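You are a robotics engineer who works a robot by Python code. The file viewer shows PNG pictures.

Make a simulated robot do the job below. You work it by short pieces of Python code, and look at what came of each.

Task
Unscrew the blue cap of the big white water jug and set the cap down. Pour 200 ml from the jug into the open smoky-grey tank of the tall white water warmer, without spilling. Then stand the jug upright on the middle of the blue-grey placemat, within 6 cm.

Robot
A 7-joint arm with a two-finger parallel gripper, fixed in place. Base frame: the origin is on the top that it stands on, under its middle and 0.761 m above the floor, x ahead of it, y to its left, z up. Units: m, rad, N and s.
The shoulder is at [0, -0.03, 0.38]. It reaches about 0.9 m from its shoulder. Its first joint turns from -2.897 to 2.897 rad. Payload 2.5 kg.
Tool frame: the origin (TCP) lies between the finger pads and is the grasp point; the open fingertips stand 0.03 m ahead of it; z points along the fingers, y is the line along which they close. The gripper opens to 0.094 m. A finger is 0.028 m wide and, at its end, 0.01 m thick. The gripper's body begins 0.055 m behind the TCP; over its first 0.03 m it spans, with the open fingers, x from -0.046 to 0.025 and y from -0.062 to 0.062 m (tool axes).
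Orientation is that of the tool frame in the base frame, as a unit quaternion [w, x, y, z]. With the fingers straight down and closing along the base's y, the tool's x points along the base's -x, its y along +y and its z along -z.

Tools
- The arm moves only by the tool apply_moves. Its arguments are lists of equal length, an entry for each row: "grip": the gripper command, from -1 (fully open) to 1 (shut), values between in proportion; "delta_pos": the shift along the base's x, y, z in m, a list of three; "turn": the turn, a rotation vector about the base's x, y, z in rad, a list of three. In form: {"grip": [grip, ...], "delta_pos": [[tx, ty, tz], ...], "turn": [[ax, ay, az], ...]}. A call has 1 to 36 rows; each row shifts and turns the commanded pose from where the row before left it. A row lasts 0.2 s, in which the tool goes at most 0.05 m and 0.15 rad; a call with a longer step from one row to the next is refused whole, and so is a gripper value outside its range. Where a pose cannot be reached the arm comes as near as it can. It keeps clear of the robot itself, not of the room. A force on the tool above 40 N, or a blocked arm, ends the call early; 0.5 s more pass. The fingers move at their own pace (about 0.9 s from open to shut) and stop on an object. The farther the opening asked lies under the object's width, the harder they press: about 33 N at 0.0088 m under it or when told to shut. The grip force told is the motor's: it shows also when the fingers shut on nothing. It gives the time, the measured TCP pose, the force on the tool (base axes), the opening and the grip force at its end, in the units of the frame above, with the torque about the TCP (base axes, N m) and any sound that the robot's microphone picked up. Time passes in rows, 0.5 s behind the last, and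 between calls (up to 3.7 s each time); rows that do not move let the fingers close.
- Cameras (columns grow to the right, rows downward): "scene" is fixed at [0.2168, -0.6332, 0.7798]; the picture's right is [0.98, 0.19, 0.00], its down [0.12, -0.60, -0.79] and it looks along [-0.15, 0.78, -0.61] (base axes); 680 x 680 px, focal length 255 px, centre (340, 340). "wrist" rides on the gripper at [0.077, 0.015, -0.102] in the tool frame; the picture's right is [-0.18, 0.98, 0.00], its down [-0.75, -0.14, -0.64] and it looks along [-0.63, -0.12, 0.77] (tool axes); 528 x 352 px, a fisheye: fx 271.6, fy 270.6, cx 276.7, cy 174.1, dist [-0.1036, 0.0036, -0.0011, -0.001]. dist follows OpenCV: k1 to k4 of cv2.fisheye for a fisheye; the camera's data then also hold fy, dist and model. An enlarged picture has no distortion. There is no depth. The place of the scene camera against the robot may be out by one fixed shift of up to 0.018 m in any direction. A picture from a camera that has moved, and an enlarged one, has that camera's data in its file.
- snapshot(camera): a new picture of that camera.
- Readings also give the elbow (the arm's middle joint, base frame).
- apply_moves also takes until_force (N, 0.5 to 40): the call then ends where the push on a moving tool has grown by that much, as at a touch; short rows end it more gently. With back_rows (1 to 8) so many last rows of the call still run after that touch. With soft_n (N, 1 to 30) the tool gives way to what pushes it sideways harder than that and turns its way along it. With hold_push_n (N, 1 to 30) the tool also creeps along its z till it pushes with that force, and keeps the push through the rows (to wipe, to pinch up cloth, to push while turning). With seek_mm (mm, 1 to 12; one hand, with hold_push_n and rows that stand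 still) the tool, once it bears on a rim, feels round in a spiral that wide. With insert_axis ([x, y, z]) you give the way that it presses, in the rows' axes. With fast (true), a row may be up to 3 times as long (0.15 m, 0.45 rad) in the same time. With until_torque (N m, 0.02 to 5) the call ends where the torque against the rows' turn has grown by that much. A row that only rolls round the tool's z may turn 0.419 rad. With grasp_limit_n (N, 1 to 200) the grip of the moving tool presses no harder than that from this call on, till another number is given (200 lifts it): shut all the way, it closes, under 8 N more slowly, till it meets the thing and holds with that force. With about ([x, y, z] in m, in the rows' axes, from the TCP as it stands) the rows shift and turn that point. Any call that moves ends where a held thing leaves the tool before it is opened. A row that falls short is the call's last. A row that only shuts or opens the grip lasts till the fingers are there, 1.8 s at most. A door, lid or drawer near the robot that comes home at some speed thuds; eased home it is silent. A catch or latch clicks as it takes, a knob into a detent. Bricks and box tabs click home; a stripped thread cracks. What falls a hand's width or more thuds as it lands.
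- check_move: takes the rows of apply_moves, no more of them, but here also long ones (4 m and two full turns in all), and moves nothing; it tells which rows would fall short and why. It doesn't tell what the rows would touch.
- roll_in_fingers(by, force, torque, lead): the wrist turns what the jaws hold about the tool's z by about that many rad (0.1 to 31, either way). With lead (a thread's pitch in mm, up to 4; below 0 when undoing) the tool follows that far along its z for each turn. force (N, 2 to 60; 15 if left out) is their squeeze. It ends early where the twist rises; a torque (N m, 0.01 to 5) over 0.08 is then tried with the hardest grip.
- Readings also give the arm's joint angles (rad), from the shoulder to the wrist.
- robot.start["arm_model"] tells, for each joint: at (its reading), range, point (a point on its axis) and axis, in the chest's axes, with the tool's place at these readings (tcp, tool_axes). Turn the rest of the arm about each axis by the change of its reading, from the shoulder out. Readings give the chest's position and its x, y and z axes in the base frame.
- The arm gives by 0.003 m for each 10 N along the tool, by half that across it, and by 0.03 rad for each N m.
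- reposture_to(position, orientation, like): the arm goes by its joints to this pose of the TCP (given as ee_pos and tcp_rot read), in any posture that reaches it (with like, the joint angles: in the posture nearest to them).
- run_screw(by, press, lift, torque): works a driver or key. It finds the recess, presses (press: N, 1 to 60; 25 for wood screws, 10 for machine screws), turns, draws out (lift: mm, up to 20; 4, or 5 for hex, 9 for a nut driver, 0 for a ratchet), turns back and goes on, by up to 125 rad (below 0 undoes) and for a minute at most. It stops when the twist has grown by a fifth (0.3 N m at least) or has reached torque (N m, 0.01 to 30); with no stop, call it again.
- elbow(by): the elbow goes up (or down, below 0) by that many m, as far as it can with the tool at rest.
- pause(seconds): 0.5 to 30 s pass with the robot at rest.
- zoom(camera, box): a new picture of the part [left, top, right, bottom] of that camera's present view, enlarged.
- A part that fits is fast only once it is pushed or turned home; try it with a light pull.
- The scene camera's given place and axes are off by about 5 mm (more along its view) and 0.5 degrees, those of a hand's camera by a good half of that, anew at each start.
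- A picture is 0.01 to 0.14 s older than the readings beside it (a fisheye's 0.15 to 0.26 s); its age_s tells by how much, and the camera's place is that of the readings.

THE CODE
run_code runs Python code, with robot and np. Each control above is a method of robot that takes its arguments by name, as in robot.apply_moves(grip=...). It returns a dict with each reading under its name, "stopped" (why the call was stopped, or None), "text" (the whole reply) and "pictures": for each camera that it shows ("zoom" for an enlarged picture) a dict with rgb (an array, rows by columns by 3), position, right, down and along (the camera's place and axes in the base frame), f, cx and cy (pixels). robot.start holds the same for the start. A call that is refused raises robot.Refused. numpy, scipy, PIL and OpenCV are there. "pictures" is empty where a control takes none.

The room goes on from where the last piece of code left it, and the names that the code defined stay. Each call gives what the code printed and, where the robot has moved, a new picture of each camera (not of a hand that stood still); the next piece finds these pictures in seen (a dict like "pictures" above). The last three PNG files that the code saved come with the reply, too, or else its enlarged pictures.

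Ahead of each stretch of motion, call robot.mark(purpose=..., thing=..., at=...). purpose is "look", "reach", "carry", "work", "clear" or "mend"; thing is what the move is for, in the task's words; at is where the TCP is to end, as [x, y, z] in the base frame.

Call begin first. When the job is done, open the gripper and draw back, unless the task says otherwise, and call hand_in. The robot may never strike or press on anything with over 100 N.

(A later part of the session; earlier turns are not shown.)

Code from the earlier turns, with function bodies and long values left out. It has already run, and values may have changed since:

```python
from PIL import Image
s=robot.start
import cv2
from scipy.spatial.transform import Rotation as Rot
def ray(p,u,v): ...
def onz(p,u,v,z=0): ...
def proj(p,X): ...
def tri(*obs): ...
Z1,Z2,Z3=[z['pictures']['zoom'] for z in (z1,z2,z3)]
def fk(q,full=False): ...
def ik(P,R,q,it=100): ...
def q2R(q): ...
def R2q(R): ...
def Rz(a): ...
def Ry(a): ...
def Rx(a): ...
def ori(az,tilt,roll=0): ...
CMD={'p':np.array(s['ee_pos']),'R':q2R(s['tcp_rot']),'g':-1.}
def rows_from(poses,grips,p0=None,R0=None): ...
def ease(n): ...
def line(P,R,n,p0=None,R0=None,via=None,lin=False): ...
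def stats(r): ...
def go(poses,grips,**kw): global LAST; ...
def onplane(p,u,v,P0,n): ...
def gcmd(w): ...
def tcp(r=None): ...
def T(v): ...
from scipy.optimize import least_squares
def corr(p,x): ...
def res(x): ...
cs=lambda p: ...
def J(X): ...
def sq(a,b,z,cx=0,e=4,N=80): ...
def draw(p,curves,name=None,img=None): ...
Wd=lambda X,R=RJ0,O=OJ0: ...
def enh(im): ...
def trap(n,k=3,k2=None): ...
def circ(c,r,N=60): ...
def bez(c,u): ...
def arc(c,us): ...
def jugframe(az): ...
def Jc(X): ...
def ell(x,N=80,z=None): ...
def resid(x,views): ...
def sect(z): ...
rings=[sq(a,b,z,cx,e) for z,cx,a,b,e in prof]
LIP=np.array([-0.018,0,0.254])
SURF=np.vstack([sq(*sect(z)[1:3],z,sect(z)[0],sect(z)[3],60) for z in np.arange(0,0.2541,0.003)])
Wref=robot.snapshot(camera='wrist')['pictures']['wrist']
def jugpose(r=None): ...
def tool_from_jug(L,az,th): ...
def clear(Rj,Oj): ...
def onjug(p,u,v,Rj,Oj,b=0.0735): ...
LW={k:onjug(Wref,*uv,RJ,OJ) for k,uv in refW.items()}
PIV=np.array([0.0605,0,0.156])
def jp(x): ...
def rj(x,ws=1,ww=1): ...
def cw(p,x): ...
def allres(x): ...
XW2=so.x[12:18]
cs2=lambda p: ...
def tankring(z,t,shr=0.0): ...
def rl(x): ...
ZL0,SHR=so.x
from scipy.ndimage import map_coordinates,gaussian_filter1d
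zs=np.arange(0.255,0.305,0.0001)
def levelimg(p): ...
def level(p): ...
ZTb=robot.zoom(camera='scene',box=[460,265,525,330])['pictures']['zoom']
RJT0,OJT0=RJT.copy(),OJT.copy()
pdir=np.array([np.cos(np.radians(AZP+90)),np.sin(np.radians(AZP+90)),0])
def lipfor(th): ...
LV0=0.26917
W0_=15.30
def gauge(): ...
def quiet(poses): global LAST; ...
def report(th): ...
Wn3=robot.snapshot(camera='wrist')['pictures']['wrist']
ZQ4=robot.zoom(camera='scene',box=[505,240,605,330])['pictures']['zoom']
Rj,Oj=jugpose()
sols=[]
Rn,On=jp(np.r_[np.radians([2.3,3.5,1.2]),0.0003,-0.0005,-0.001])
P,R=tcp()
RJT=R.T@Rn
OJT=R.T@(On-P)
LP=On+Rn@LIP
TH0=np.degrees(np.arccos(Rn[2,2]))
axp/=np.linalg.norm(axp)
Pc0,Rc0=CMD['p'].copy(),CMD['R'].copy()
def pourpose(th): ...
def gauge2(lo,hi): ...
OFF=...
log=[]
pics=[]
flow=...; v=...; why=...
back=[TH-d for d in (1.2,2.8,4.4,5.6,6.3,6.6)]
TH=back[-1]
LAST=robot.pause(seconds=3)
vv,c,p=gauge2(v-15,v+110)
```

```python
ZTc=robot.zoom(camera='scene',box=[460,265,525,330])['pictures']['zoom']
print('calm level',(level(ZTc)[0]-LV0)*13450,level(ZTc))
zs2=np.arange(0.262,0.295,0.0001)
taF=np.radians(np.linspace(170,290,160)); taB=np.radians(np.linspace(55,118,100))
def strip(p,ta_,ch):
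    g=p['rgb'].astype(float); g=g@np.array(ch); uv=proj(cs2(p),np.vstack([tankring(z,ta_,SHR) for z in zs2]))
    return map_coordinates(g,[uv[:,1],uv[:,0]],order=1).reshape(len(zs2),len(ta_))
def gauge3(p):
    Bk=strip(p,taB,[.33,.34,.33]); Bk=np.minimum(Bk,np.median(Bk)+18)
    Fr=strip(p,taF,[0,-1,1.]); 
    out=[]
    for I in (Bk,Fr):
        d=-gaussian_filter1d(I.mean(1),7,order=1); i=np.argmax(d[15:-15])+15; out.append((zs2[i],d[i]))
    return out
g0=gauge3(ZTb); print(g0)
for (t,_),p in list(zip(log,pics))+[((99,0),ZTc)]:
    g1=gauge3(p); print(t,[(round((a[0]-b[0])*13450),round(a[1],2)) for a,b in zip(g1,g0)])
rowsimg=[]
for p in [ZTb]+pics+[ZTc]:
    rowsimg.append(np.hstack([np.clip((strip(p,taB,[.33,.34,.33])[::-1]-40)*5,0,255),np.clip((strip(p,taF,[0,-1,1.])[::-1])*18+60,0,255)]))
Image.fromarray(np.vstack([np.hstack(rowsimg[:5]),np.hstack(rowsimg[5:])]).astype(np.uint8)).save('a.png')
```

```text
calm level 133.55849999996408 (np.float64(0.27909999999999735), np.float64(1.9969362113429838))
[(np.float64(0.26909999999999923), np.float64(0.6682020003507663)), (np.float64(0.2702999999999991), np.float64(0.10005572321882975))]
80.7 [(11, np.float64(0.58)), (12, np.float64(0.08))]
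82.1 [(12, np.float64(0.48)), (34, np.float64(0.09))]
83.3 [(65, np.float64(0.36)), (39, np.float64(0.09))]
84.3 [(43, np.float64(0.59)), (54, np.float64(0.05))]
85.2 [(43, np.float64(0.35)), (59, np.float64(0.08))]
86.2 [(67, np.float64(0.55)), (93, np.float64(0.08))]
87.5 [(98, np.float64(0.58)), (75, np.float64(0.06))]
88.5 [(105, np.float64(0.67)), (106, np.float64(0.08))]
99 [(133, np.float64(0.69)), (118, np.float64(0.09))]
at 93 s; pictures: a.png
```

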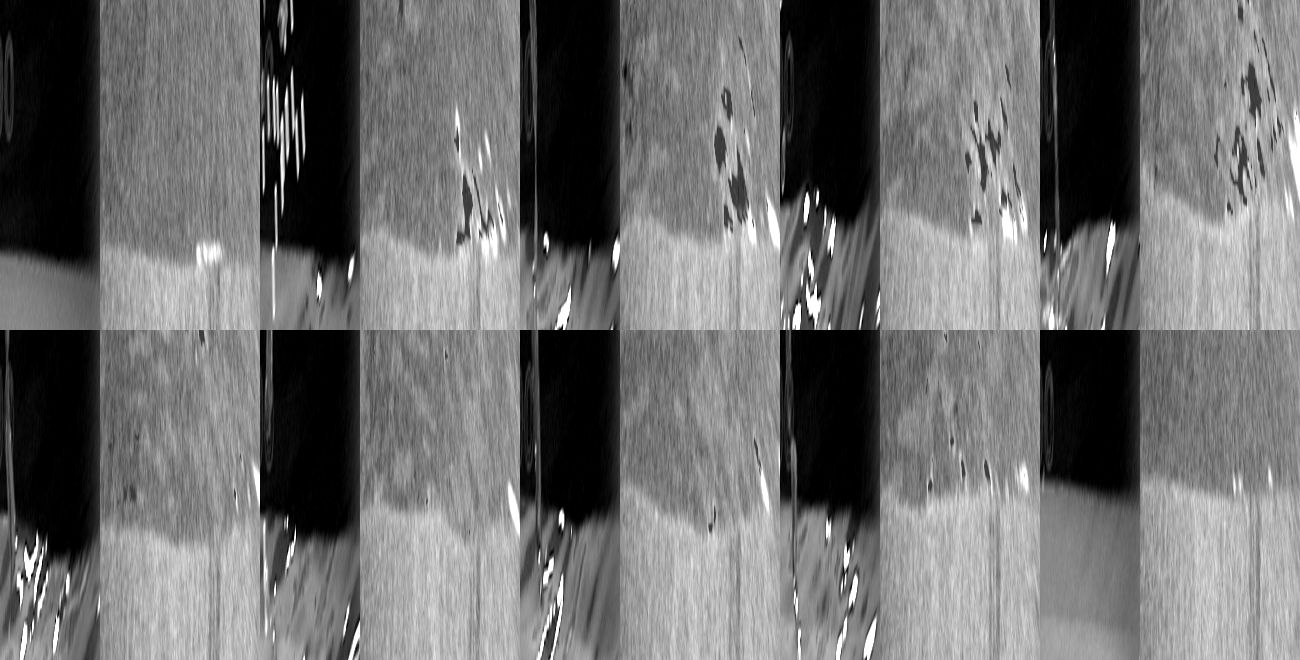

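```python
from scipy.ndimage import gaussian_filter
taF=np.radians(np.linspace(150,300,150)); taB=np.radians(np.linspace(62,140,80))
def edges(p):
    Bk=strip(p,taB,[.33,.34,.33]); Fr=strip(p,taF,[0,-1,1.])
    res=[]
    for I,sg in ((np.minimum(Bk,62),(5,2)),(np.clip(Fr,2,9),(7,4))):
        d=-gaussian_filter(I,sg,order=(1,0))[12:-12]
        # smooth best path along the wall
        n,m=d.shape; d=d/d.std(); Sc=d[:,0].copy(); bp=[]
        for j in range(1,m):
            st=np.stack([np.roll(Sc,k)-0.25*abs(k) for k in (-2,-1,0,1,2)]); bp.append(st.argmax(0)-2); Sc=st.max(0)+d[:,j]
        i=Sc.argmax(); path=[i]
        for b in bp[::-1]: i=(i-b[i])%n; path.append(i)
        res.append(zs2[12+np.array(path[::-1])])
    return res
E0=edges(ZTb)
def gauge4(p):
    e=edges(p); a=[float(np.mean(x-y)*13450) for x,y in zip(e,E0)]; return a
data=[]
for (t,_),p in list(zip(log,pics))+[((99,0),ZTc)]:
    a=gauge4(p); print(t,np.round(a),round(np.mean(a))); data.append((t,np.mean(a)))
# commanded tilt history (call end times; rows end 0.5 s before, arm lags 0.27 s)
def hist(t_end,n,a0,a1): return [(t_end-0.5-0.2*n+0.27,a0),(t_end-0.5+0.27,a1)]
H=hist(76.4,4,87.89,88.89)+hist(77.8,4,88.89,89.89)+hist(79.4,4,89.89,90.89)+hist(80.7,3,90.89,91.49)+hist(82.1,3,91.49,92.09)+hist(83.3,3,92.09,92.69)+hist(87.5,3,92.69,93.29)
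tb=88.5+0.55+0.27; H+=[(tb,93.29)]+[(tb+0.2*(i+1),93.29-d) for i,d in enumerate((1.2,2.8,4.4,5.6,6.3,6.6))]
H=np.array(H)
def sim(x,H,t0,t1,V=0):
    ts=np.arange(t0,t1,0.02); th=np.interp(ts,H[:,0],H[:,1]); out=[]
    for a in th:
        V+=0.02*x[1]*(max(0,78*(a-x[0])-V)/200)**x[2]; out.append(V)
    return ts,np.array(out)
D=np.array([(77.8,0),(79.4,4)]+data)
def rf(x):
    ts,V=sim(x,H,75,100); e=(np.interp(D[:,0]-0.2,ts,V)-D[:,1])/6; e[-1]*=3; e[:2]*=3; return np.r_[e,(x[2]-1.8)/0.3]
so=least_squares(rf,[89.3,13,1.8]); FM=so.x; print(FM,so.fun.round(1))
for a in (93.2,93.5,93.8):
    ts,V=sim(FM,np.array([(0,a),(99,a)]),0,30,132); i=np.argmax(V>=200); print(a,ts[i],(V[i]-V[i-1])/0.02,(V[1]-V[0])/0.02)
```

```text
80.7 [11. 22.] 16
82.1 [26. 43.] 34
83.3 [74. 46.] 60
84.3 [50. 80.] 65
85.2 [63. 74.] 68
86.2 [80. 91.] 86
87.5 [103. 102.] 102
88.5 [100. 128.] 114
99 [134. 128.] 131
[88.8582 10.6568  1.7311] [ 0.4  1.  -0.1 -0.7 -2.4 -0.7  0.8  0.  -0.   0.4  0.2 -0.2]
93.2 8.48 5.653943109321347 11.257227569365114
93.5 6.74 7.415608705510124 13.552067272510726
93.8 5.5200000000000005 9.362178103017982 16.02371908059581
at 93 s; pictures: none, as the robot has not moved
```

```python
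robot.mark(purpose='work',thing='big white water jug',at=[float(x) for x in pourpose(93.3)[0]])
A0=TH; A1=93.3; us=ease(8)
quiet([pourpose(A0+(A1-A0)*u) for u in us]); TH=A1
te=LAST['clock']; t0=te-0.5-1.6+0.27
H2=np.array([(t0,A0)]+[(t0+0.2*(i+1),A0+(A1-A0)*u) for i,u in enumerate(us)]+[(t0+60,A1)])
tsm,Vm=sim(FM,H2,t0,t0+40,132); Qm=np.gradient(Vm,tsm); resd=[]; pics2=[]; why='loop end'
for it in range(22):
    t=LAST['clock']; p=robot.zoom(camera='scene',box=[460,265,525,330])['pictures']['zoom']; pics2.append(p)
    gv=np.mean(gauge4(p)); mv=np.interp(t-0.2,tsm,Vm); resd.append(gv-mv)
    est=np.interp(t,tsm,Vm)+0.7*np.median(resd[-4:])*min(1,len(resd)/3); q=np.interp(t,tsm,Qm)
    wv=(15.33+LAST.get('mean force',LAST['contact_force'])[2])*102
    print(f"t={t:.1f} gauge={gv:.0f} model={mv:.0f} est={est:.0f} q={q:.1f} w={wv:.0f}")
    if est+q*(1.1+0.45)>=200: why='level'; break
    LAST=robot.pause(seconds=0.5)
print(why)
back=[TH-d for d in (1.2,2.8,4.4,5.6,6.3,6.6)]
quiet([pourpose(a) for a in back]); TH=back[-1]
LAST=robot.pause(seconds=4); p=robot.zoom(camera='scene',box=[460,265,525,330])['pictures']['zoom']
print('final gauge',gauge4(p),(level(p)[0]-LV0)*13450,'weight',(15.33+LAST['mean force'][2])*102,LAST['clock'])
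Image.fromarray(pics2[-1]['rgb']).save('b.png'); Image.fromarray(p['rgb']).save('c.png')
```

```text
t=95.5 gauge=135 model=137 est=139 q=11.3 w=197
t=96.4 gauge=145 model=147 est=148 q=10.4 w=128
t=97.5 gauge=152 model=158 est=159 q=9.4 w=128
t=98.6 gauge=165 model=168 est=168 q=8.6 w=122
t=99.6 gauge=180 model=177 est=177 q=7.9 w=189
t=100.7 gauge=184 model=185 est=185 q=7.2 w=149
t=101.7 gauge=190 model=192 est=192 q=6.7 w=221
level
final gauge [198.11849999997818, 187.60059999997932] 194.0834999999574 weight 205.01999999999998 107.8
at 108 s; pictures: scene, wrist, b.png, c.png
```

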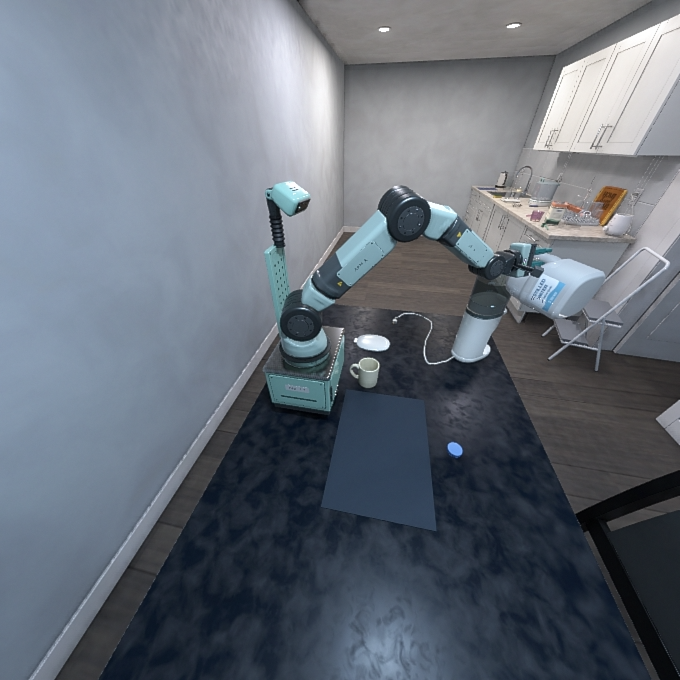

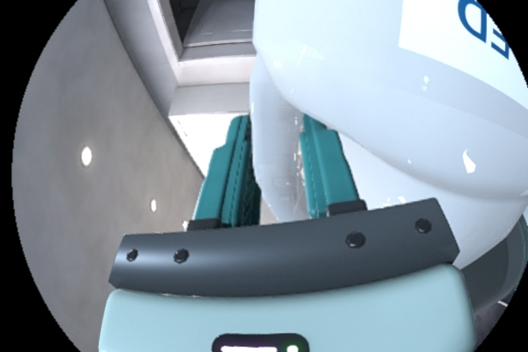

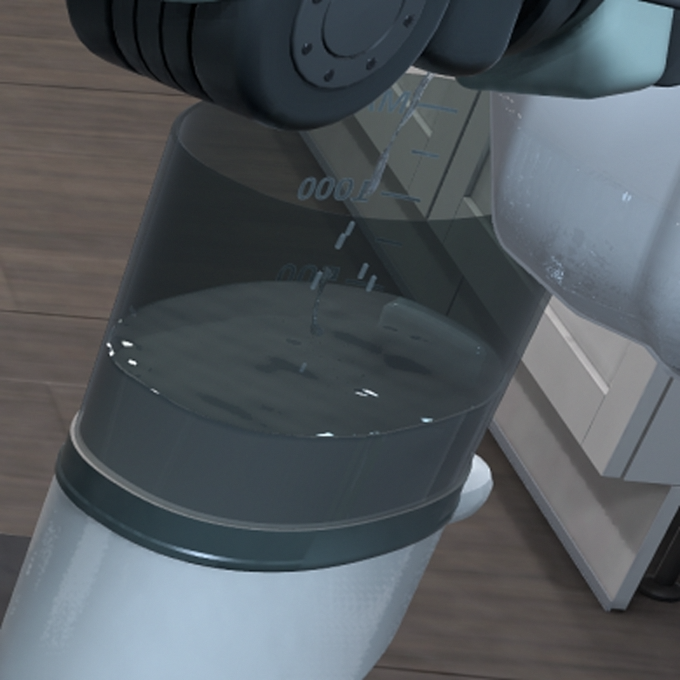

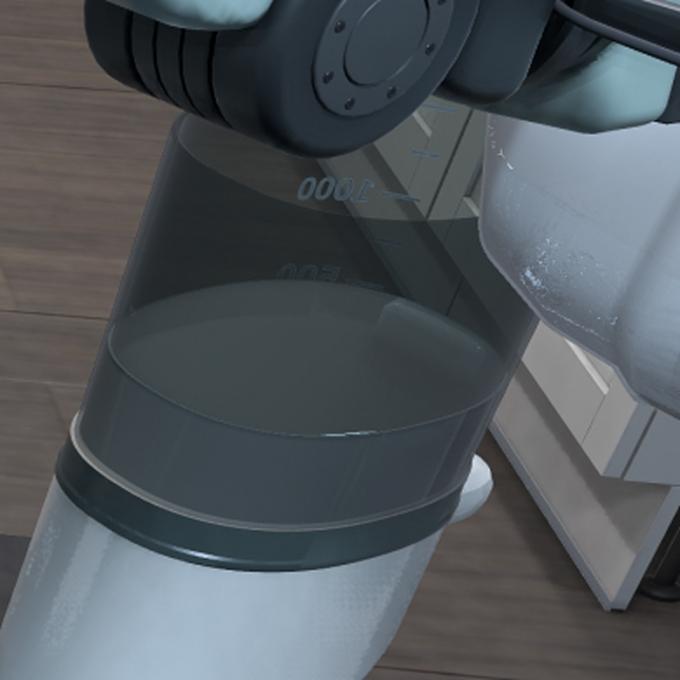

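```python
matc=np.array([onz(cs2(Z3),*uv,0.003) for uv in [(245,254),(466,284),(500,655),(174,585)]]); print(matc,matc.mean(0))
w0=s['pictures']['wrist']; print('wrist corners',onz(cw(w0,XW2),178,53,0.003),onz(cw(w0,XW2),321,24,0.003))
print('table back edge',onz(cs2(s['pictures']['scene']),150,580),onz(cs2(s['pictures']['scene']),262,385))
MC=matc.mean(0)
Rj,Oj=jugpose(); Ls=Oj+Rj@LIP; ths=np.degrees(np.arccos(Rj[2,2])); print(Ls,ths)
def plan_to(azE,hover=0.035,N=36):
    # end pose from the first grasp relation (the jug settles back when upright), half-way between old and new
    Rm=Rot.from_matrix(np.array([RJT0,RJT])).mean([0.6,0.4]).as_matrix(); pv=OJT0+RJT0@PIV; Om=pv-Rm@PIV
    RjE=jugframe(azE-90); OjE=np.array([MC[0],MC[1],MC[2]+hover]); RE=RjE@Rm.T; PE=OjE-RE@Om
    P0,R0=CMD['p'],CMD['R']; us=trap(N,8,7)
    X=arc([P0,P0-0.05*pdir+[0,0,0.035],[0.60,-0.06,0.47],PE+[0.03,0.0,0.15],PE],us)
    ur=np.r_[trap(N-7,3,7),np.ones(7)]
    az0=np.degrees(np.arctan2(R0[1,2],R0[0,2])); azE_=np.degrees(np.arctan2(RE[1,2],RE[0,2]))
    rv=Rot.from_matrix((Rz(az0-azE_)@RE)@R0.T).as_rotvec()
    return [(x,Rz((azE_-az0)*u)@Rot.from_rotvec(rv*w_).as_matrix()@R0) for x,u,w_ in zip(X,us,ur)]
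for azE in (35,50,65):
    ps=plan_to(azE); q=np.array(LAST['joint angles']); el=[]
    for P_,R_ in ps:
        q,e=ik(P_,R_,q); el.append(fk(q,True)[2][3])
    q2,e2=ik(ps[-1][0]-0.09*ps[-1][1][:,2]-[0,0,0.035],ps[-1][1],q)
    rr=rows_from(ps,1); stats(rr)
    print(azE,q,e,'elbow',el[-1],'retract',q2,e2,fk(q2,True)[2][3],robot.check_move(**rr)['text'])
ps=plan_to(55)
for P_,R_ in ps[:16]+ps[16::4]:
    Rj_,Oj_=R_@RJT,P_+R_@OJT; print(P_,round(np.degrees(np.arccos(Rj_[2,2]))),'lip',Oj_+Rj_@LIP,round(clear(Rj_,Oj_),3),'low',Wd(SURF,Rj_,Oj_)[:,2].min().round(3))
```

```text
[[ 0.1254  0.0369  0.003 ]
 [ 0.4238  0.0424  0.003 ]
 [ 0.4251 -0.3757  0.003 ]
 [ 0.1282 -0.3773  0.003 ]] [ 0.2756 -0.1684  0.003 ]
wrist corners [ 0.4188 -0.3688  0.003 ] [0.4218 0.043  0.003 ]
table back edge [-0.2117 -0.5899  0.    ] [-0.2122 -0.0021  0.    ]
[0.6386 0.3509 0.4193] 87.0882069773088
rows 36 max step 0.0267 max turn 0.067
35 [ 1.2991  1.0644  0.1325  2.195  -1.8275 -1.3947 -0.2541] 2.317393583604018e-08 elbow [ 0.0962 -0.3545  0.5258] retract [ 1.4241  1.1515  0.0103  2.0483 -2.0252 -1.5021 -0.2222] 4.2242549522187824e-07 [ 0.0522 -0.3759  0.4956] every row is in reach
rows 36 max step 0.0262 max turn 0.068
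50 [ 1.2493  1.0815  0.185   2.0362 -2.0442 -1.4044 -0.0725] 9.610039714331178e-06 elbow [ 0.1147 -0.3509  0.5202] retract [ 1.3542  1.1797  0.0878  1.8391 -2.2002 -1.5431 -0.0258] 4.6979285550101295e-07 [ 0.0797 -0.3738  0.4858] every row is in reach
rows 36 max step 0.0258 max turn 0.07
65 [ 1.171   1.1118  0.2208  1.885  -2.2352 -1.4718  0.0684] 8.933484494419816e-06 elbow [ 0.1422 -0.3441  0.5101] retract [ 1.2559  1.2312  0.1446  1.6298 -2.3536 -1.6387  0.1231] 9.691043812176314e-07 [ 0.1165 -0.3684  0.4678] every row is in reach
[0.6901 0.2612 0.4937] 86 lip [0.6408 0.3503 0.4222] 0.017 low 0.351
[0.6916 0.2569 0.496 ] 85 lip [0.6409 0.3477 0.4277] 0.02 low 0.349
[0.6925 0.2493 0.4986] 82 lip [0.6399 0.3427 0.4355] 0.024 low 0.345
[0.6921 0.2384 0.5006] 78 lip [0.6369 0.335  0.4448] 0.029 low 0.339
[0.6899 0.2245 0.5015] 74 lip [0.6321 0.3237 0.4534] 0.035 low 0.332
[0.6857 0.208  0.5013] 70 lip [0.6254 0.3091 0.461 ] 0.041 low 0.326
[0.6794 0.1889 0.4999] 66 lip [0.6167 0.2915 0.4675] 0.049 low 0.318
[0.6709 0.1676 0.4971] 63 lip [0.6059 0.271  0.4728] 0.058 low 0.31
[0.6602 0.1442 0.4928] 59 lip [0.5929 0.2477 0.4769] 0.07 low 0.301
[0.6485 0.1215 0.4877] 55 lip [0.5793 0.2246 0.4801] 0.083 low 0.293
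[0.6361 0.0993 0.4819] 51 lip [0.5653 0.2017 0.4826] 0.099 low 0.284
[0.623  0.0777 0.4755] 47 lip [0.5509 0.1788 0.4845] 0.115 low 0.275
[0.6093 0.0566 0.4684] 43 lip [0.5364 0.156  0.4858] 0.133 low 0.266
[0.5951 0.0361 0.4608] 39 lip [0.5217 0.1333 0.4864] 0.153 low 0.258
[0.5805 0.0161 0.4527] 36 lip [0.5069 0.1107 0.4864] 0.172 low 0.25
[ 0.5654 -0.0034  0.444 ] 32 lip [0.4922 0.0882 0.4858] 0.193 low 0.243
[ 0.55   -0.0223  0.4348] 28 lip [0.4775 0.0659 0.4844] 0.213 low 0.236
[ 0.4854 -0.0925  0.3927] 13 lip [ 0.4203 -0.0207  0.4707] 0.298 low 0.211
[ 0.4183 -0.1523  0.34  ] 3 lip [ 0.3635 -0.0969  0.437 ] 0.377 low 0.18
[ 0.3543 -0.1973  0.2714] 5 lip [ 0.3024 -0.15    0.3741] 0.456 low 0.113
[ 0.3223 -0.2126  0.2111] 5 lip [ 0.2684 -0.1675  0.3138] 0.494 low 0.052
at 108 s; pictures: scene, wrist
```

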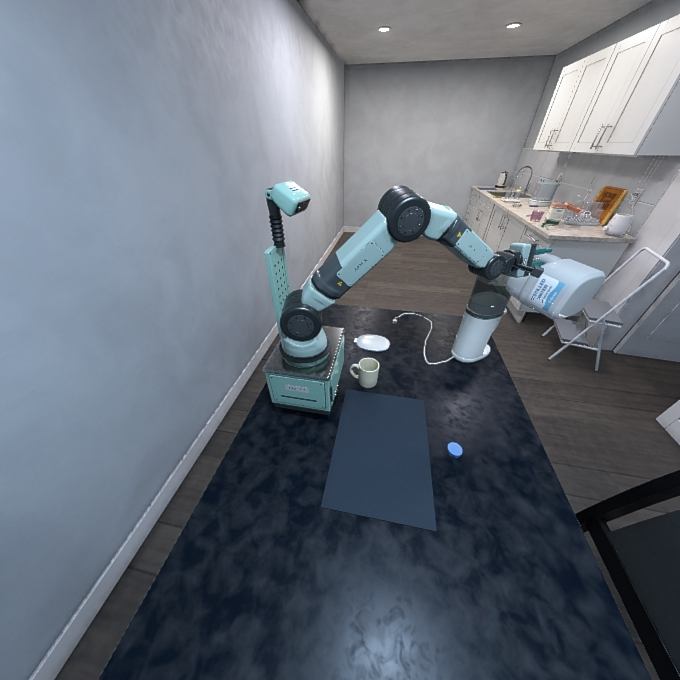

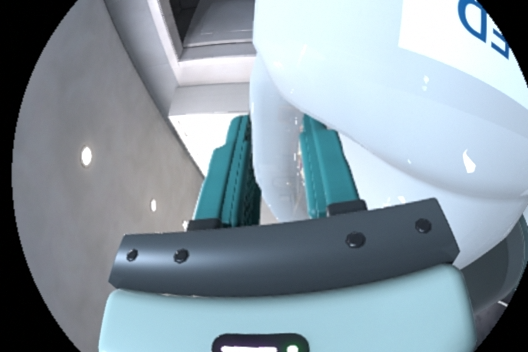

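```python
MC=np.array([0.274,-0.167,0.003]); ps=plan_to(50,hover=0.03)
robot.mark(purpose='carry',thing='big white water jug',at=[float(x) for x in ps[-1][0]-[0,0,0.03]])
r=go(ps,1)
Wn=robot.snapshot(camera='wrist')['pictures']['wrist']
ZM=robot.zoom(camera='scene',box=[320,370,450,500])['pictures']['zoom']
Image.fromarray(ZM['rgb']).resize((1360,1360),Image.BICUBIC).save('a.png')
Image.fromarray(np.hstack([cv2.resize(w_['rgb'][0:140,340:528],None,fx=4,fy=4,interpolation=cv2.INTER_CUBIC) for w_ in (Wref,Wn)])).save('b.png')
```

```text
rows 36 max step 0.0263 max turn 0.068
clock: 115.4
ee_pos: [0.3108, -0.2157, 0.188]
tcp_rot: [0.653, -0.357, 0.625, 0.235]
contact_force: [0.2, -0.3, -13.6]
moment: [-0.63, -0.52, 0.0]
opening: 0.0246
grip_force: 33.3
joint angles: [1.239, 1.091, 0.164, 2.039, -2.039, -1.41, -0.093]
elbow: [0.119, -0.3513, 0.5156]
joints allow a turn about the tool's z of: [3.142, -3.665]
chest position: [0.0008, -0.0005, 0.3807]
chest axes: [[1.0, 0.0, -0.0001], [0.0, 1.0, 0.0001], [0.0001, -0.0001, 1.0]]
pos err [-0.0014 -0.0003 -0.0014] rot err [-0.0011  0.0015 -0.0055]
at 116 s; pictures: scene, wrist, a.png, b.png
```

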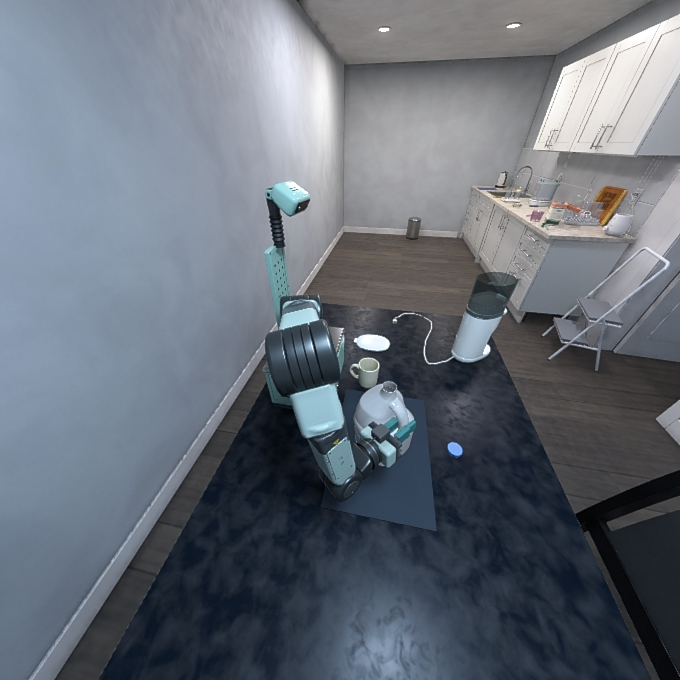

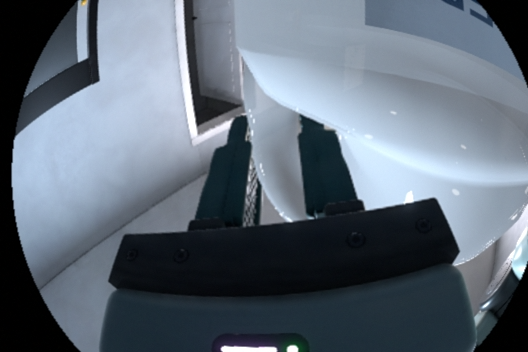

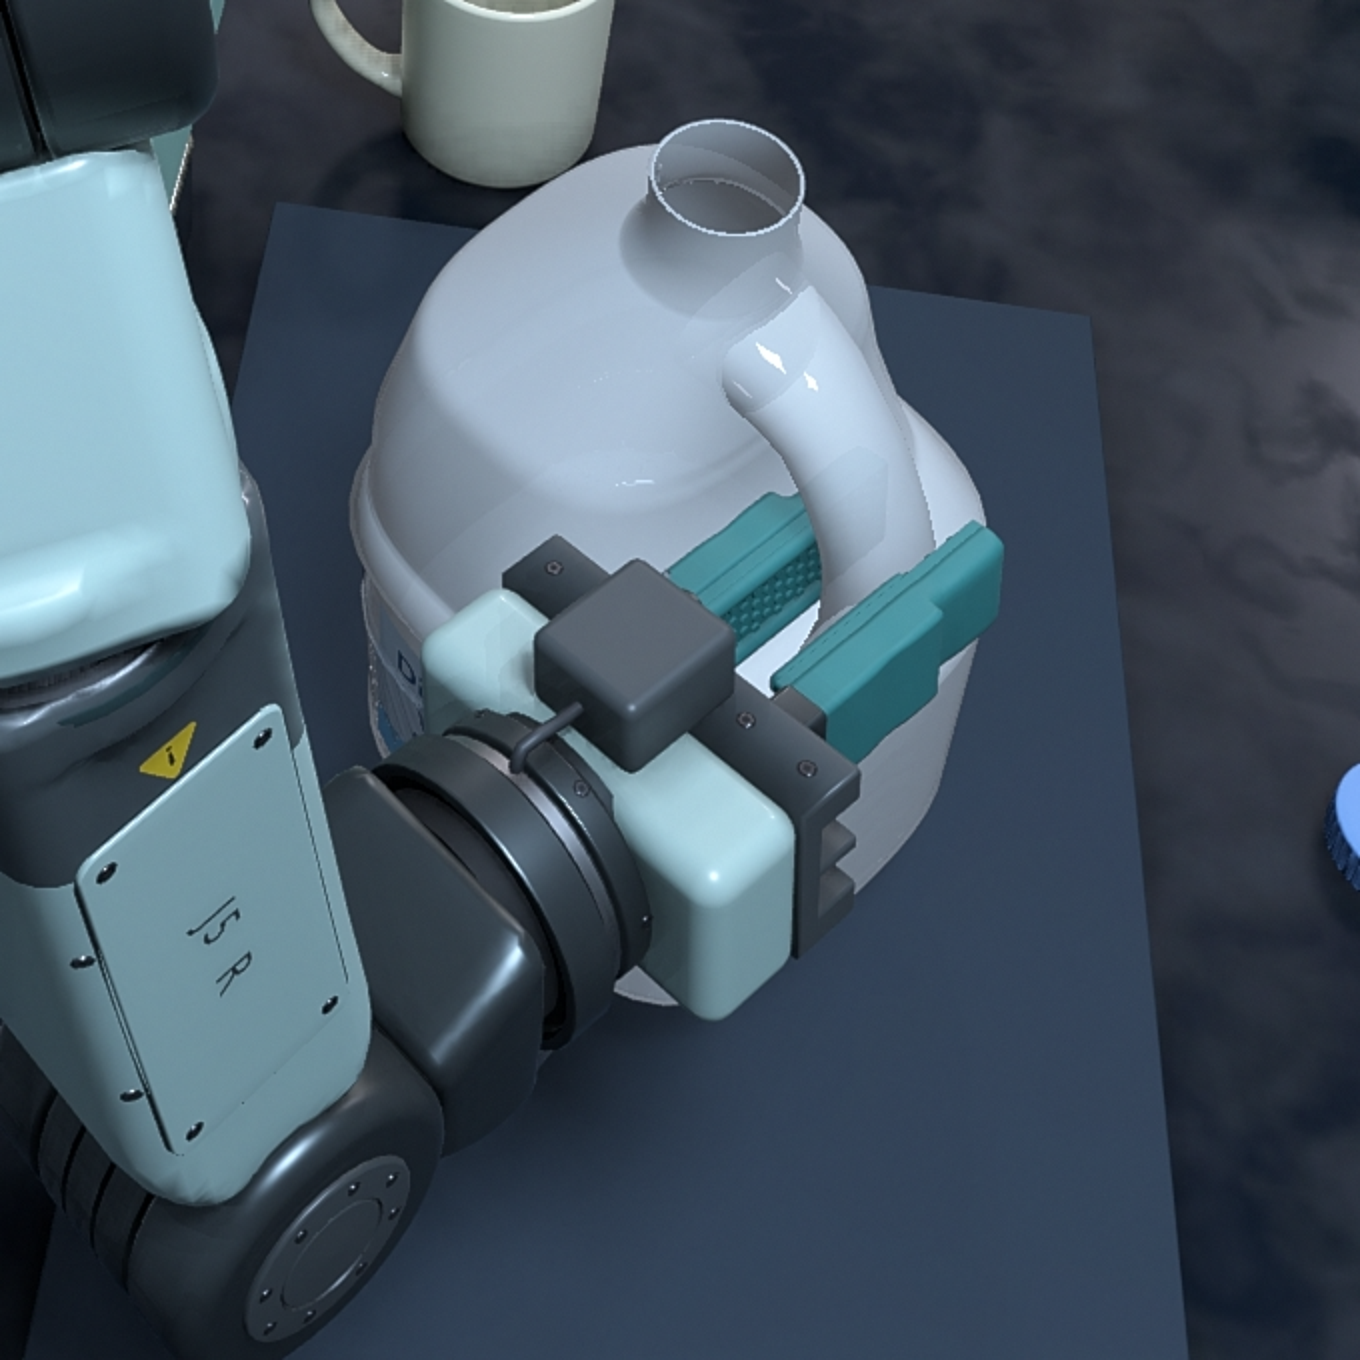

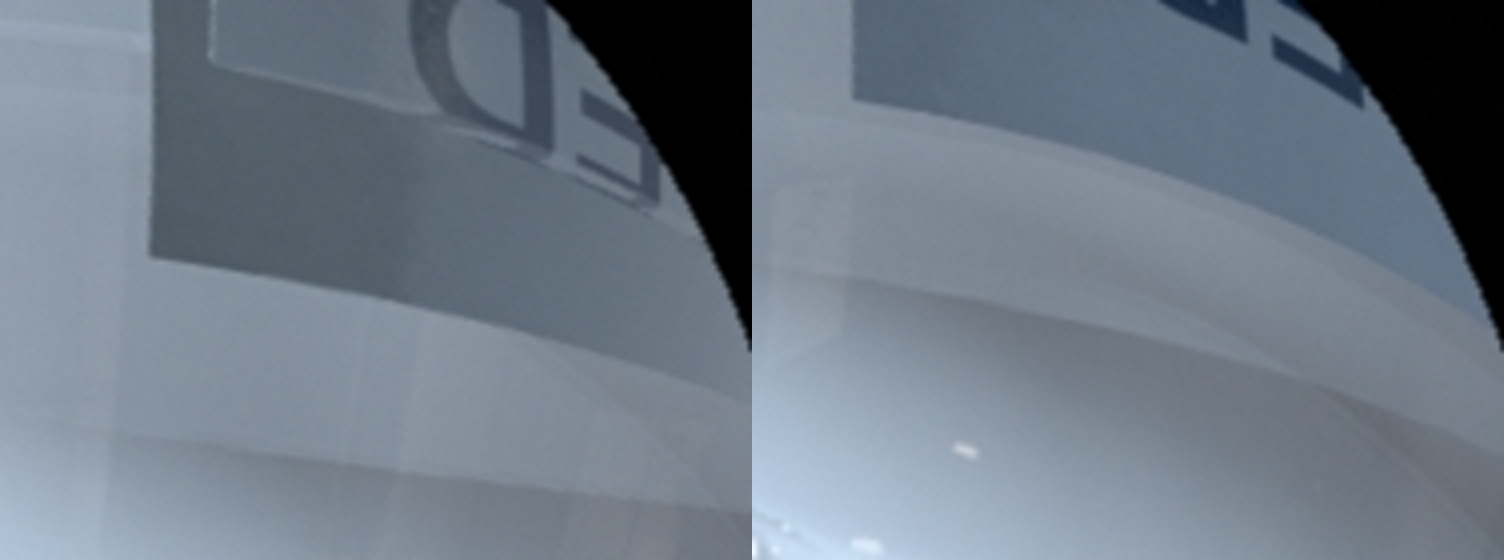

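```python
nowW=dict(TR=(340+102/4,99/4),D=(340+496/4,44/4),E=(340+613/4,110/4))
RJT,OJT=RJT0.copy(),OJT0.copy(); Rj,Oj=jugpose(); P,R=tcp()
mom=np.array(LAST['moment']); com=np.array([P[0]+mom[1]/13.35,P[1]-mom[0]/13.35]); print('com',com)
def rj2(x,wm=1):
    Rn,On=jp(x); o=[]
    for k,uv in nowW.items(): o+=list((proj(Wn,Rn@LW[k]+On)[0]-uv)/1.0)
    o+=list(wm*(proj(cs2(ZM),Rn@np.array([0,0,0.254])+On)[0]-(363.5,89))/6)
    o+=list(wm*((Rn@np.array([0,0,0.04])+On)[:2]-com)/0.004)
    return np.r_[o,x[3]/0.001,x[4]/0.003,x[5]/0.01]
for wm in (0,1):
    so=least_squares(rj2,np.zeros(6),args=(wm,)); Rn,On=jp(so.x)
    print(np.degrees(so.x[:3]),so.x[3:],so.fun.round(1),'axis',Rn[:,2],'base',On,'low',Wd(SURF,Rn,On)[:,2].min())
draw(cs2(ZM),[Wd(r_,Rn,On) for r_ in (rings[0],rings[2],rings[5],rings[-1])],'a.png')
```

```text
com [ 0.2718 -0.1685]
[3.171  2.2565 2.8646] [ 0.0001  0.0002 -0.0029] [ 0.1  0.1 -0.3 -0.4  0.2  0.3  0.  -0.   0.   0.   0.1  0.1 -0.3] axis [-0.0211 -0.0095  0.9997] base [ 0.2747 -0.1677  0.0281] low 0.026257629720717844
[4.4429 2.4123 3.1809] [-0.     -0.0014 -0.0015] [ 0.1  0.  -0.3 -0.4  0.3  0.4  0.3 -0.6  0.5  0.3 -0.  -0.5 -0.1] axis [-0.0328 -0.0285  0.9991] base [ 0.2752 -0.1661  0.0298] low 0.026636016788535267
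at 116 s; pictures: a.png
```

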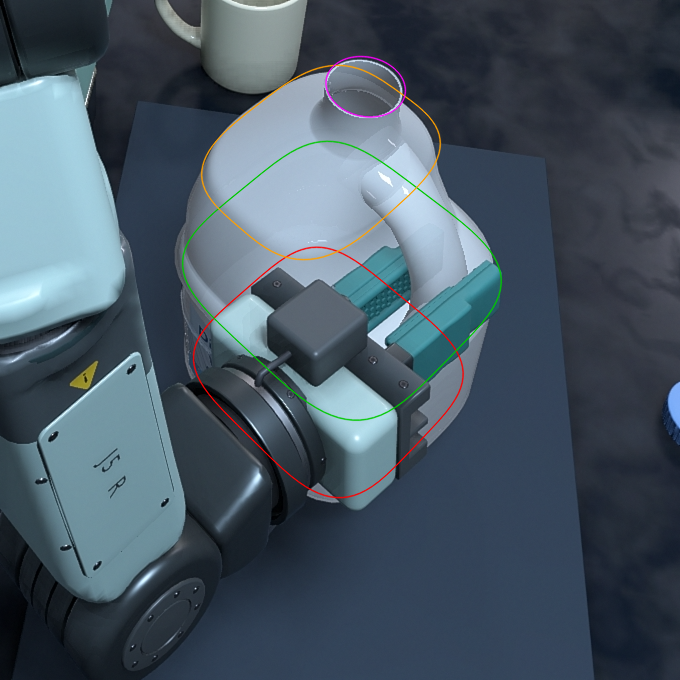

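```python
axz=Rn[:,2]; rv=np.cross(axz,[0,0,1]); P0,R0=CMD['p'].copy(),CMD['R'].copy(); ps=[]
dzs=[0.002,0.006,0.010,0.014,0.018,0.021,0.0235,0.0255,0.027,0.0285,0.030,0.0315,0.033]
for i,dz in enumerate(dzs):
    Q=Rot.from_rotvec(rv*min(1,(i+1)/6)).as_matrix(); ps.append((On+Q@(P0-On)-[0,0,dz],Q@R0))
robot.mark(purpose='carry',thing='big white water jug',at=[float(x) for x in ps[8][0]])
r=go(ps,1,until_force=11)
ZM2=robot.zoom(camera='scene',box=[320,370,450,500])['pictures']['zoom']
```

```text
rows 13 max step 0.0042 max turn 0.007
clock: 119.2
ee_pos: [0.3151, -0.2098, 0.1631]
tcp_rot: [0.637, -0.361, 0.639, 0.237]
contact_force: [-0.9, -0.7, -10.7]
moment: [-0.48, -0.6, 0.02]
opening: 0.0246
grip_force: 32.9
joint angles: [1.211, 1.138, 0.154, 2.014, -2.021, -1.367, -0.103]
elbow: [0.1276, -0.3548, 0.499]
joints allow a turn about the tool's z of: [3.142, -3.491]
chest position: [0.0008, -0.0005, 0.3807]
chest axes: [[1.0, 0.0, -0.0001], [0.0, 1.0, 0.0001], [0.0001, -0.0001, 1.0]]
stopped in row 12: the force on the tool changed by as much as was asked; the commanded pose now lies on the row's line, as far along as the tool got
pos err [-0.0023  0.001   0.0067] rot err [ 0.0065  0.0065 -0.0005]
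at 120 s; pictures: scene, wrist, 184_zoom.png
```

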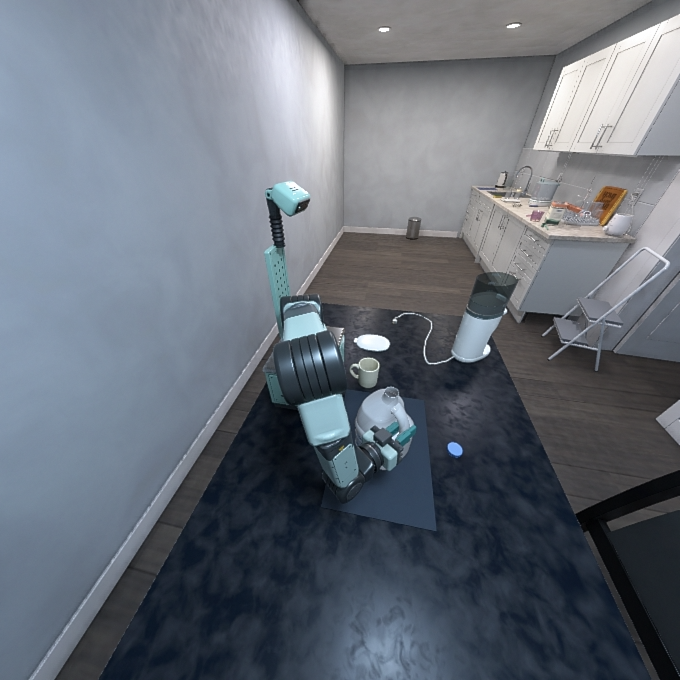

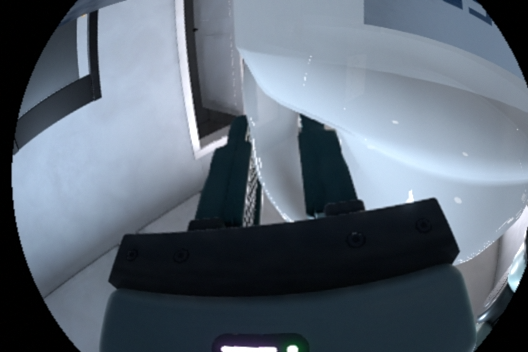

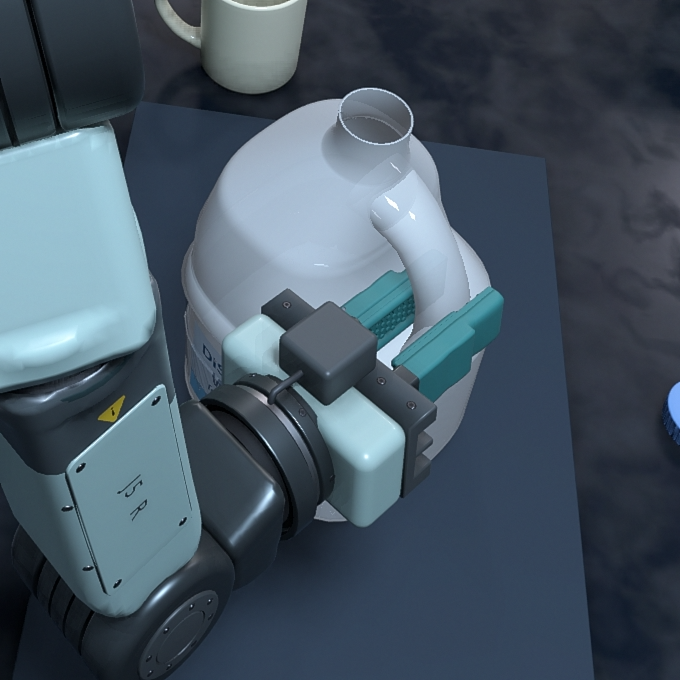

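```python
P0,R0=CMD['p'].copy(),CMD['R'].copy(); out=-R0[:,1].copy(); out[2]=0; out/=np.linalg.norm(out)
robot.mark(purpose='carry',thing='big white water jug',at=[float(x) for x in P0-[0,0,0.0025]])
r=go([(P0-[0,0,0.0013],R0),(P0-[0,0,0.0025],R0)],1)
P1=CMD['p'].copy()
robot.mark(purpose='clear',thing='big white water jug',at=[float(x) for x in P1+out*0.0045-0.11*R0[:,2]+[0,0,0.04]])
r=go([(P1,R0),(P1+out*0.002,R0),(P1+out*0.0042,R0),(P1+out*0.0042,R0),(P1+out*0.0042,R0)],[gcmd(0.029),gcmd(0.029),gcmd(0.035),gcmd(0.035),gcmd(0.035)])
ZM3=robot.zoom(camera='scene',box=[350,380,430,460])['pictures']['zoom']
WM3=robot.zoom(camera='wrist',box=[200,40,380,220])['pictures']['zoom']
```

```text
rows 2 max step 0.0013 max turn 0.0
clock: 120.4
ee_pos: [0.3151, -0.21, 0.1629]
tcp_rot: [0.639, -0.359, 0.639, 0.236]
contact_force: [-0.9, -0.8, -6.2]
moment: [-0.38, -0.69, 0.03]
opening: 0.0246
grip_force: 33.3
joint angles: [1.211, 1.14, 0.154, 2.012, -2.021, -1.37, -0.101]
elbow: [0.1281, -0.352, 0.4989]
joints allow a turn about the tool's z of: [3.142, -3.491]
chest position: [0.0008, -0.0005, 0.3807]
chest axes: [[1.0, 0.0, 0.0], [0.0, 1.0, 0.0], [0.0, 0.0, 1.0]]
pos err [ 0.     -0.0002  0.0023] rot err [ 0.0027 -0.0023 -0.0048]
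rows 5 max step 0.0022 max turn 0.0
clock: 123.8
ee_pos: [0.3176, -0.2129, 0.1601]
tcp_rot: [0.638, -0.361, 0.639, 0.235]
contact_force: [-3.0, -1.6, 7.6]
mean force: [-1.12, 0.1, 1.44]
moment: [0.07, 0.12, 0.08]
opening: 0.035
grip_force: 0.3
joint angles: [1.206, 1.145, 0.154, 2.0, -2.018, -1.367, -0.101]
elbow: [0.1283, -0.353, 0.4968]
joints allow a turn about the tool's z of: [3.142, -3.491]
chest position: [0.0008, -0.0005, 0.3807]
chest axes: [[1.0, 0.0, 0.0001], [0.0, 1.0, 0.0], [-0.0001, 0.0, 1.0]]
pos err [-0.0007 -0.0004 -0.0005] rot err [-0.0018 -0.0027 -0.003 ]
at 124 s; pictures: scene, wrist, 188_zoom.png, 189_zoom.png
```

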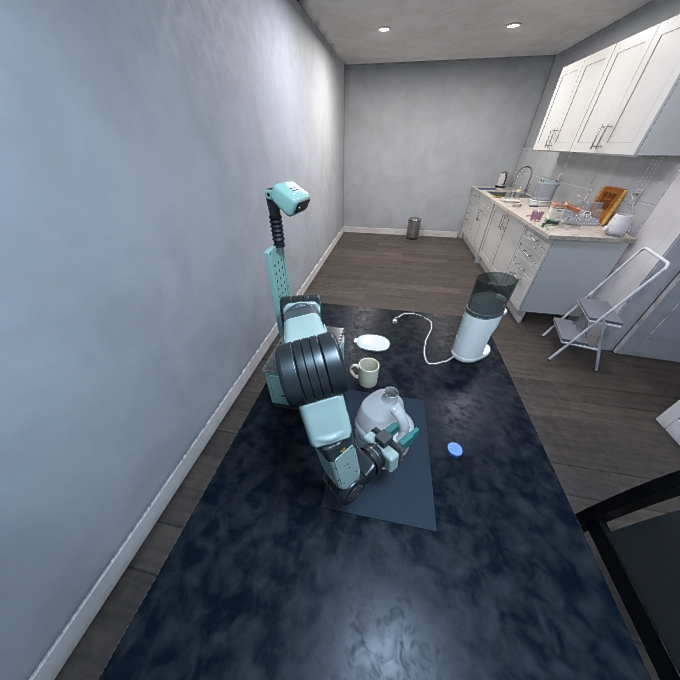

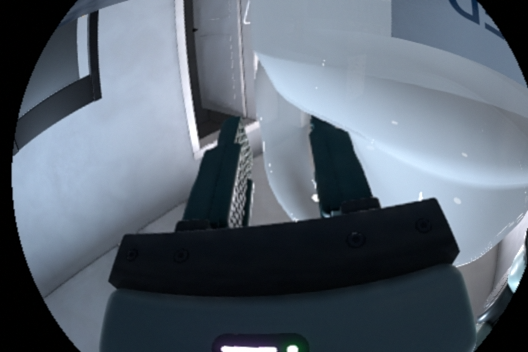

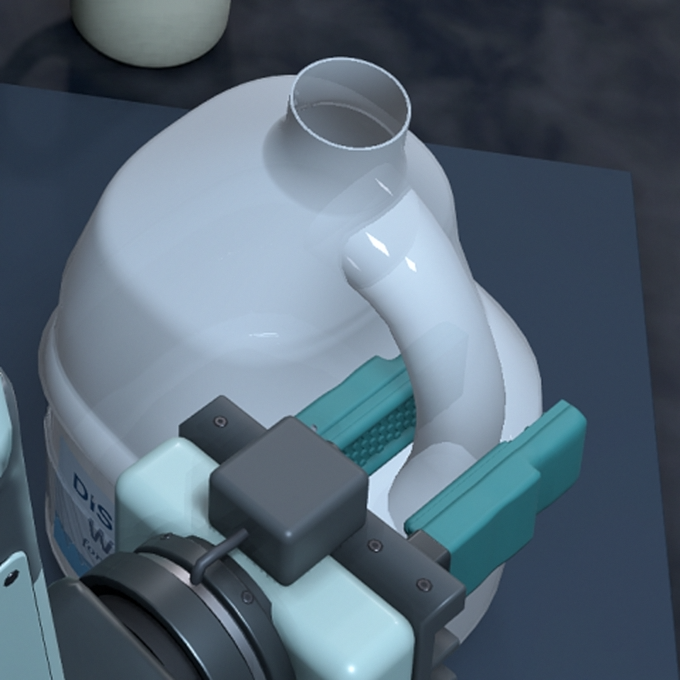

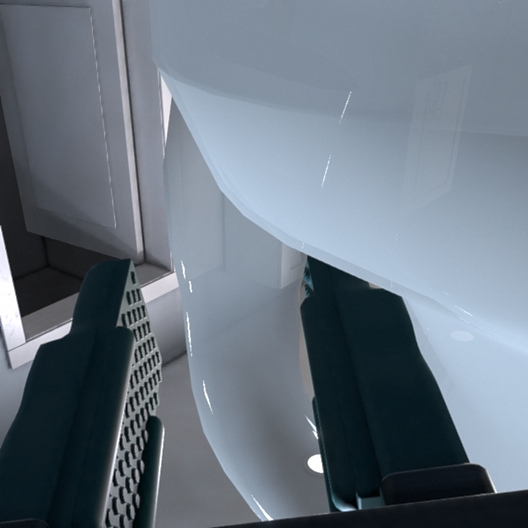

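```python
P1,R0=CMD['p'].copy(),CMD['R'].copy(); bk=-R0[:,2]
robot.mark(purpose='clear',thing='big white water jug',at=[float(x) for x in P1+0.11*bk+[0,0,0.05]])
ps=[(P1+[0,0,0.0018]+bk*d+out*o,R0) for d,o in [(0.001,0),(0.005,0),(0.010,0),(0.015,0),(0.020,0),(0.025,0.0005),(0.030,0.001),(0.035,0.002)]]
r=go(ps,gcmd(0.035),until_force=6)
ZM4=robot.zoom(camera='scene',box=[350,380,430,460])['pictures']['zoom']
```

```text
rows 8 max step 0.0051 max turn 0.0
clock: 126.8
ee_pos: [0.2994, -0.2418, 0.1643]
tcp_rot: [0.637, -0.362, 0.639, 0.233]
contact_force: [-0.5, -1.3, 0.3]
moment: [0.0, -0.02, 0.0]
opening: 0.0349
grip_force: 0.0
joint angles: [1.244, 1.136, 0.113, 1.953, -2.077, -1.428, -0.066]
elbow: [0.1136, -0.3582, 0.4994]
joints allow a turn about the tool's z of: [3.142, -3.491]
chest position: [0.0008, -0.0005, 0.3807]
chest axes: [[1.0, 0.0, 0.0], [0.0, 1.0, 0.0], [0.0, 0.0, 1.0]]
pos err [ 0.002  -0.0014 -0.0008] rot err [-0.0064 -0.0034 -0.0038]
at 127 s; pictures: scene, wrist, 192_zoom.png
```

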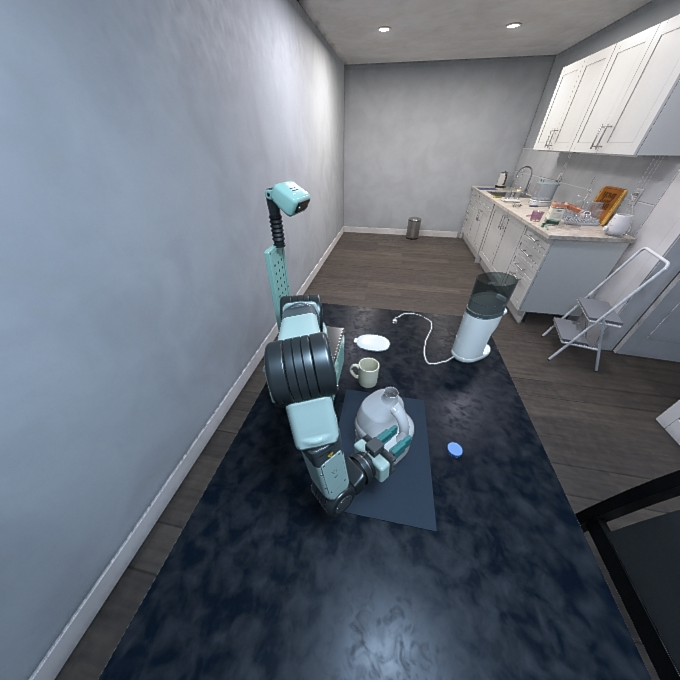

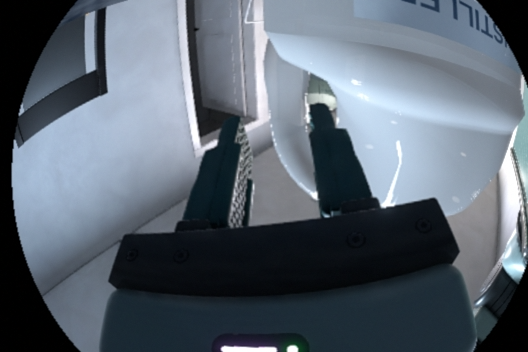

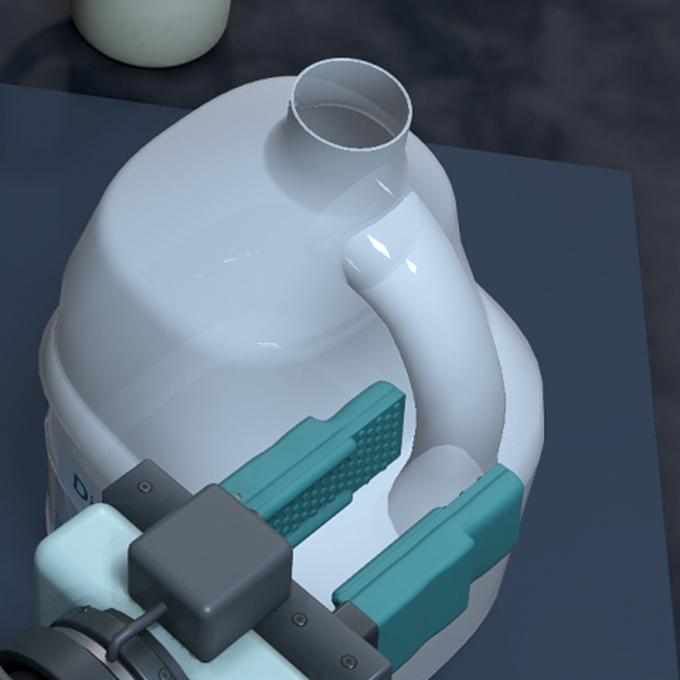

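```python
P1=CMD['p'].copy(); PE=P1+0.085*bk+0.05*out+[0,0,0.13]
robot.mark(purpose='clear',thing='big white water jug',at=[float(x) for x in PE])
N=9; X=arc([P1,P1+0.06*bk+0.02*out+[0,0,0.005],PE],trap(N,3,3))
ps=[(x,R0) for x in X]; gs=[gcmd(0.035)]*4+[-1]*5
print(robot.check_move(**rows_from(ps,gs))['text'])
r=go(ps,gs)
ZF=robot.zoom(camera='scene',box=[310,370,480,540])['pictures']['zoom']
ZF2=robot.zoom(camera='scene',box=[420,260,560,440])['pictures']['zoom']
ZF3=robot.zoom(camera='scene',box=[460,265,525,330])['pictures']['zoom']
print('poured',gauge4(ZF3),(level(ZF3)[0]-LV0)*13450)
mo=onz(cs2(ZM4),351,104,0.257); print('mouth',mo,'off centre',np.linalg.norm(mo[:2]-MC[:2]))
```

```text
every row is in reach
rows 9 max step 0.0308 max turn 0.0
clock: 129.9
ee_pos: [0.2819, -0.3369, 0.301]
tcp_rot: [0.637, -0.363, 0.639, 0.234]
contact_force: [-0.7, 0.3, -0.5]
moment: [0.0, 0.02, -0.02]
opening: 0.0941
grip_force: 0.2
joint angles: [1.304, 0.873, 0.063, 1.789, -2.129, -1.712, 0.269]
elbow: [0.0844, -0.3227, 0.5862]
joints allow a turn about the tool's z of: [2.793, -3.84]
chest position: [0.0008, -0.0005, 0.3807]
chest axes: [[1.0, 0.0, 0.0], [0.0, 1.0, 0.0], [0.0, 0.0, 1.0]]
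pos err [ 0.0005  0.0001 -0.0006] rot err [-0.0064 -0.0031 -0.0013]
poured [198.37068749997815, 187.3584999999794] 194.0834999999574
mouth [ 0.2739 -0.1685  0.257 ] off centre 0.0014543345703022193
at 131 s; pictures: scene, wrist, 196_zoom.png, 197_zoom.png, 198_zoom.png
```

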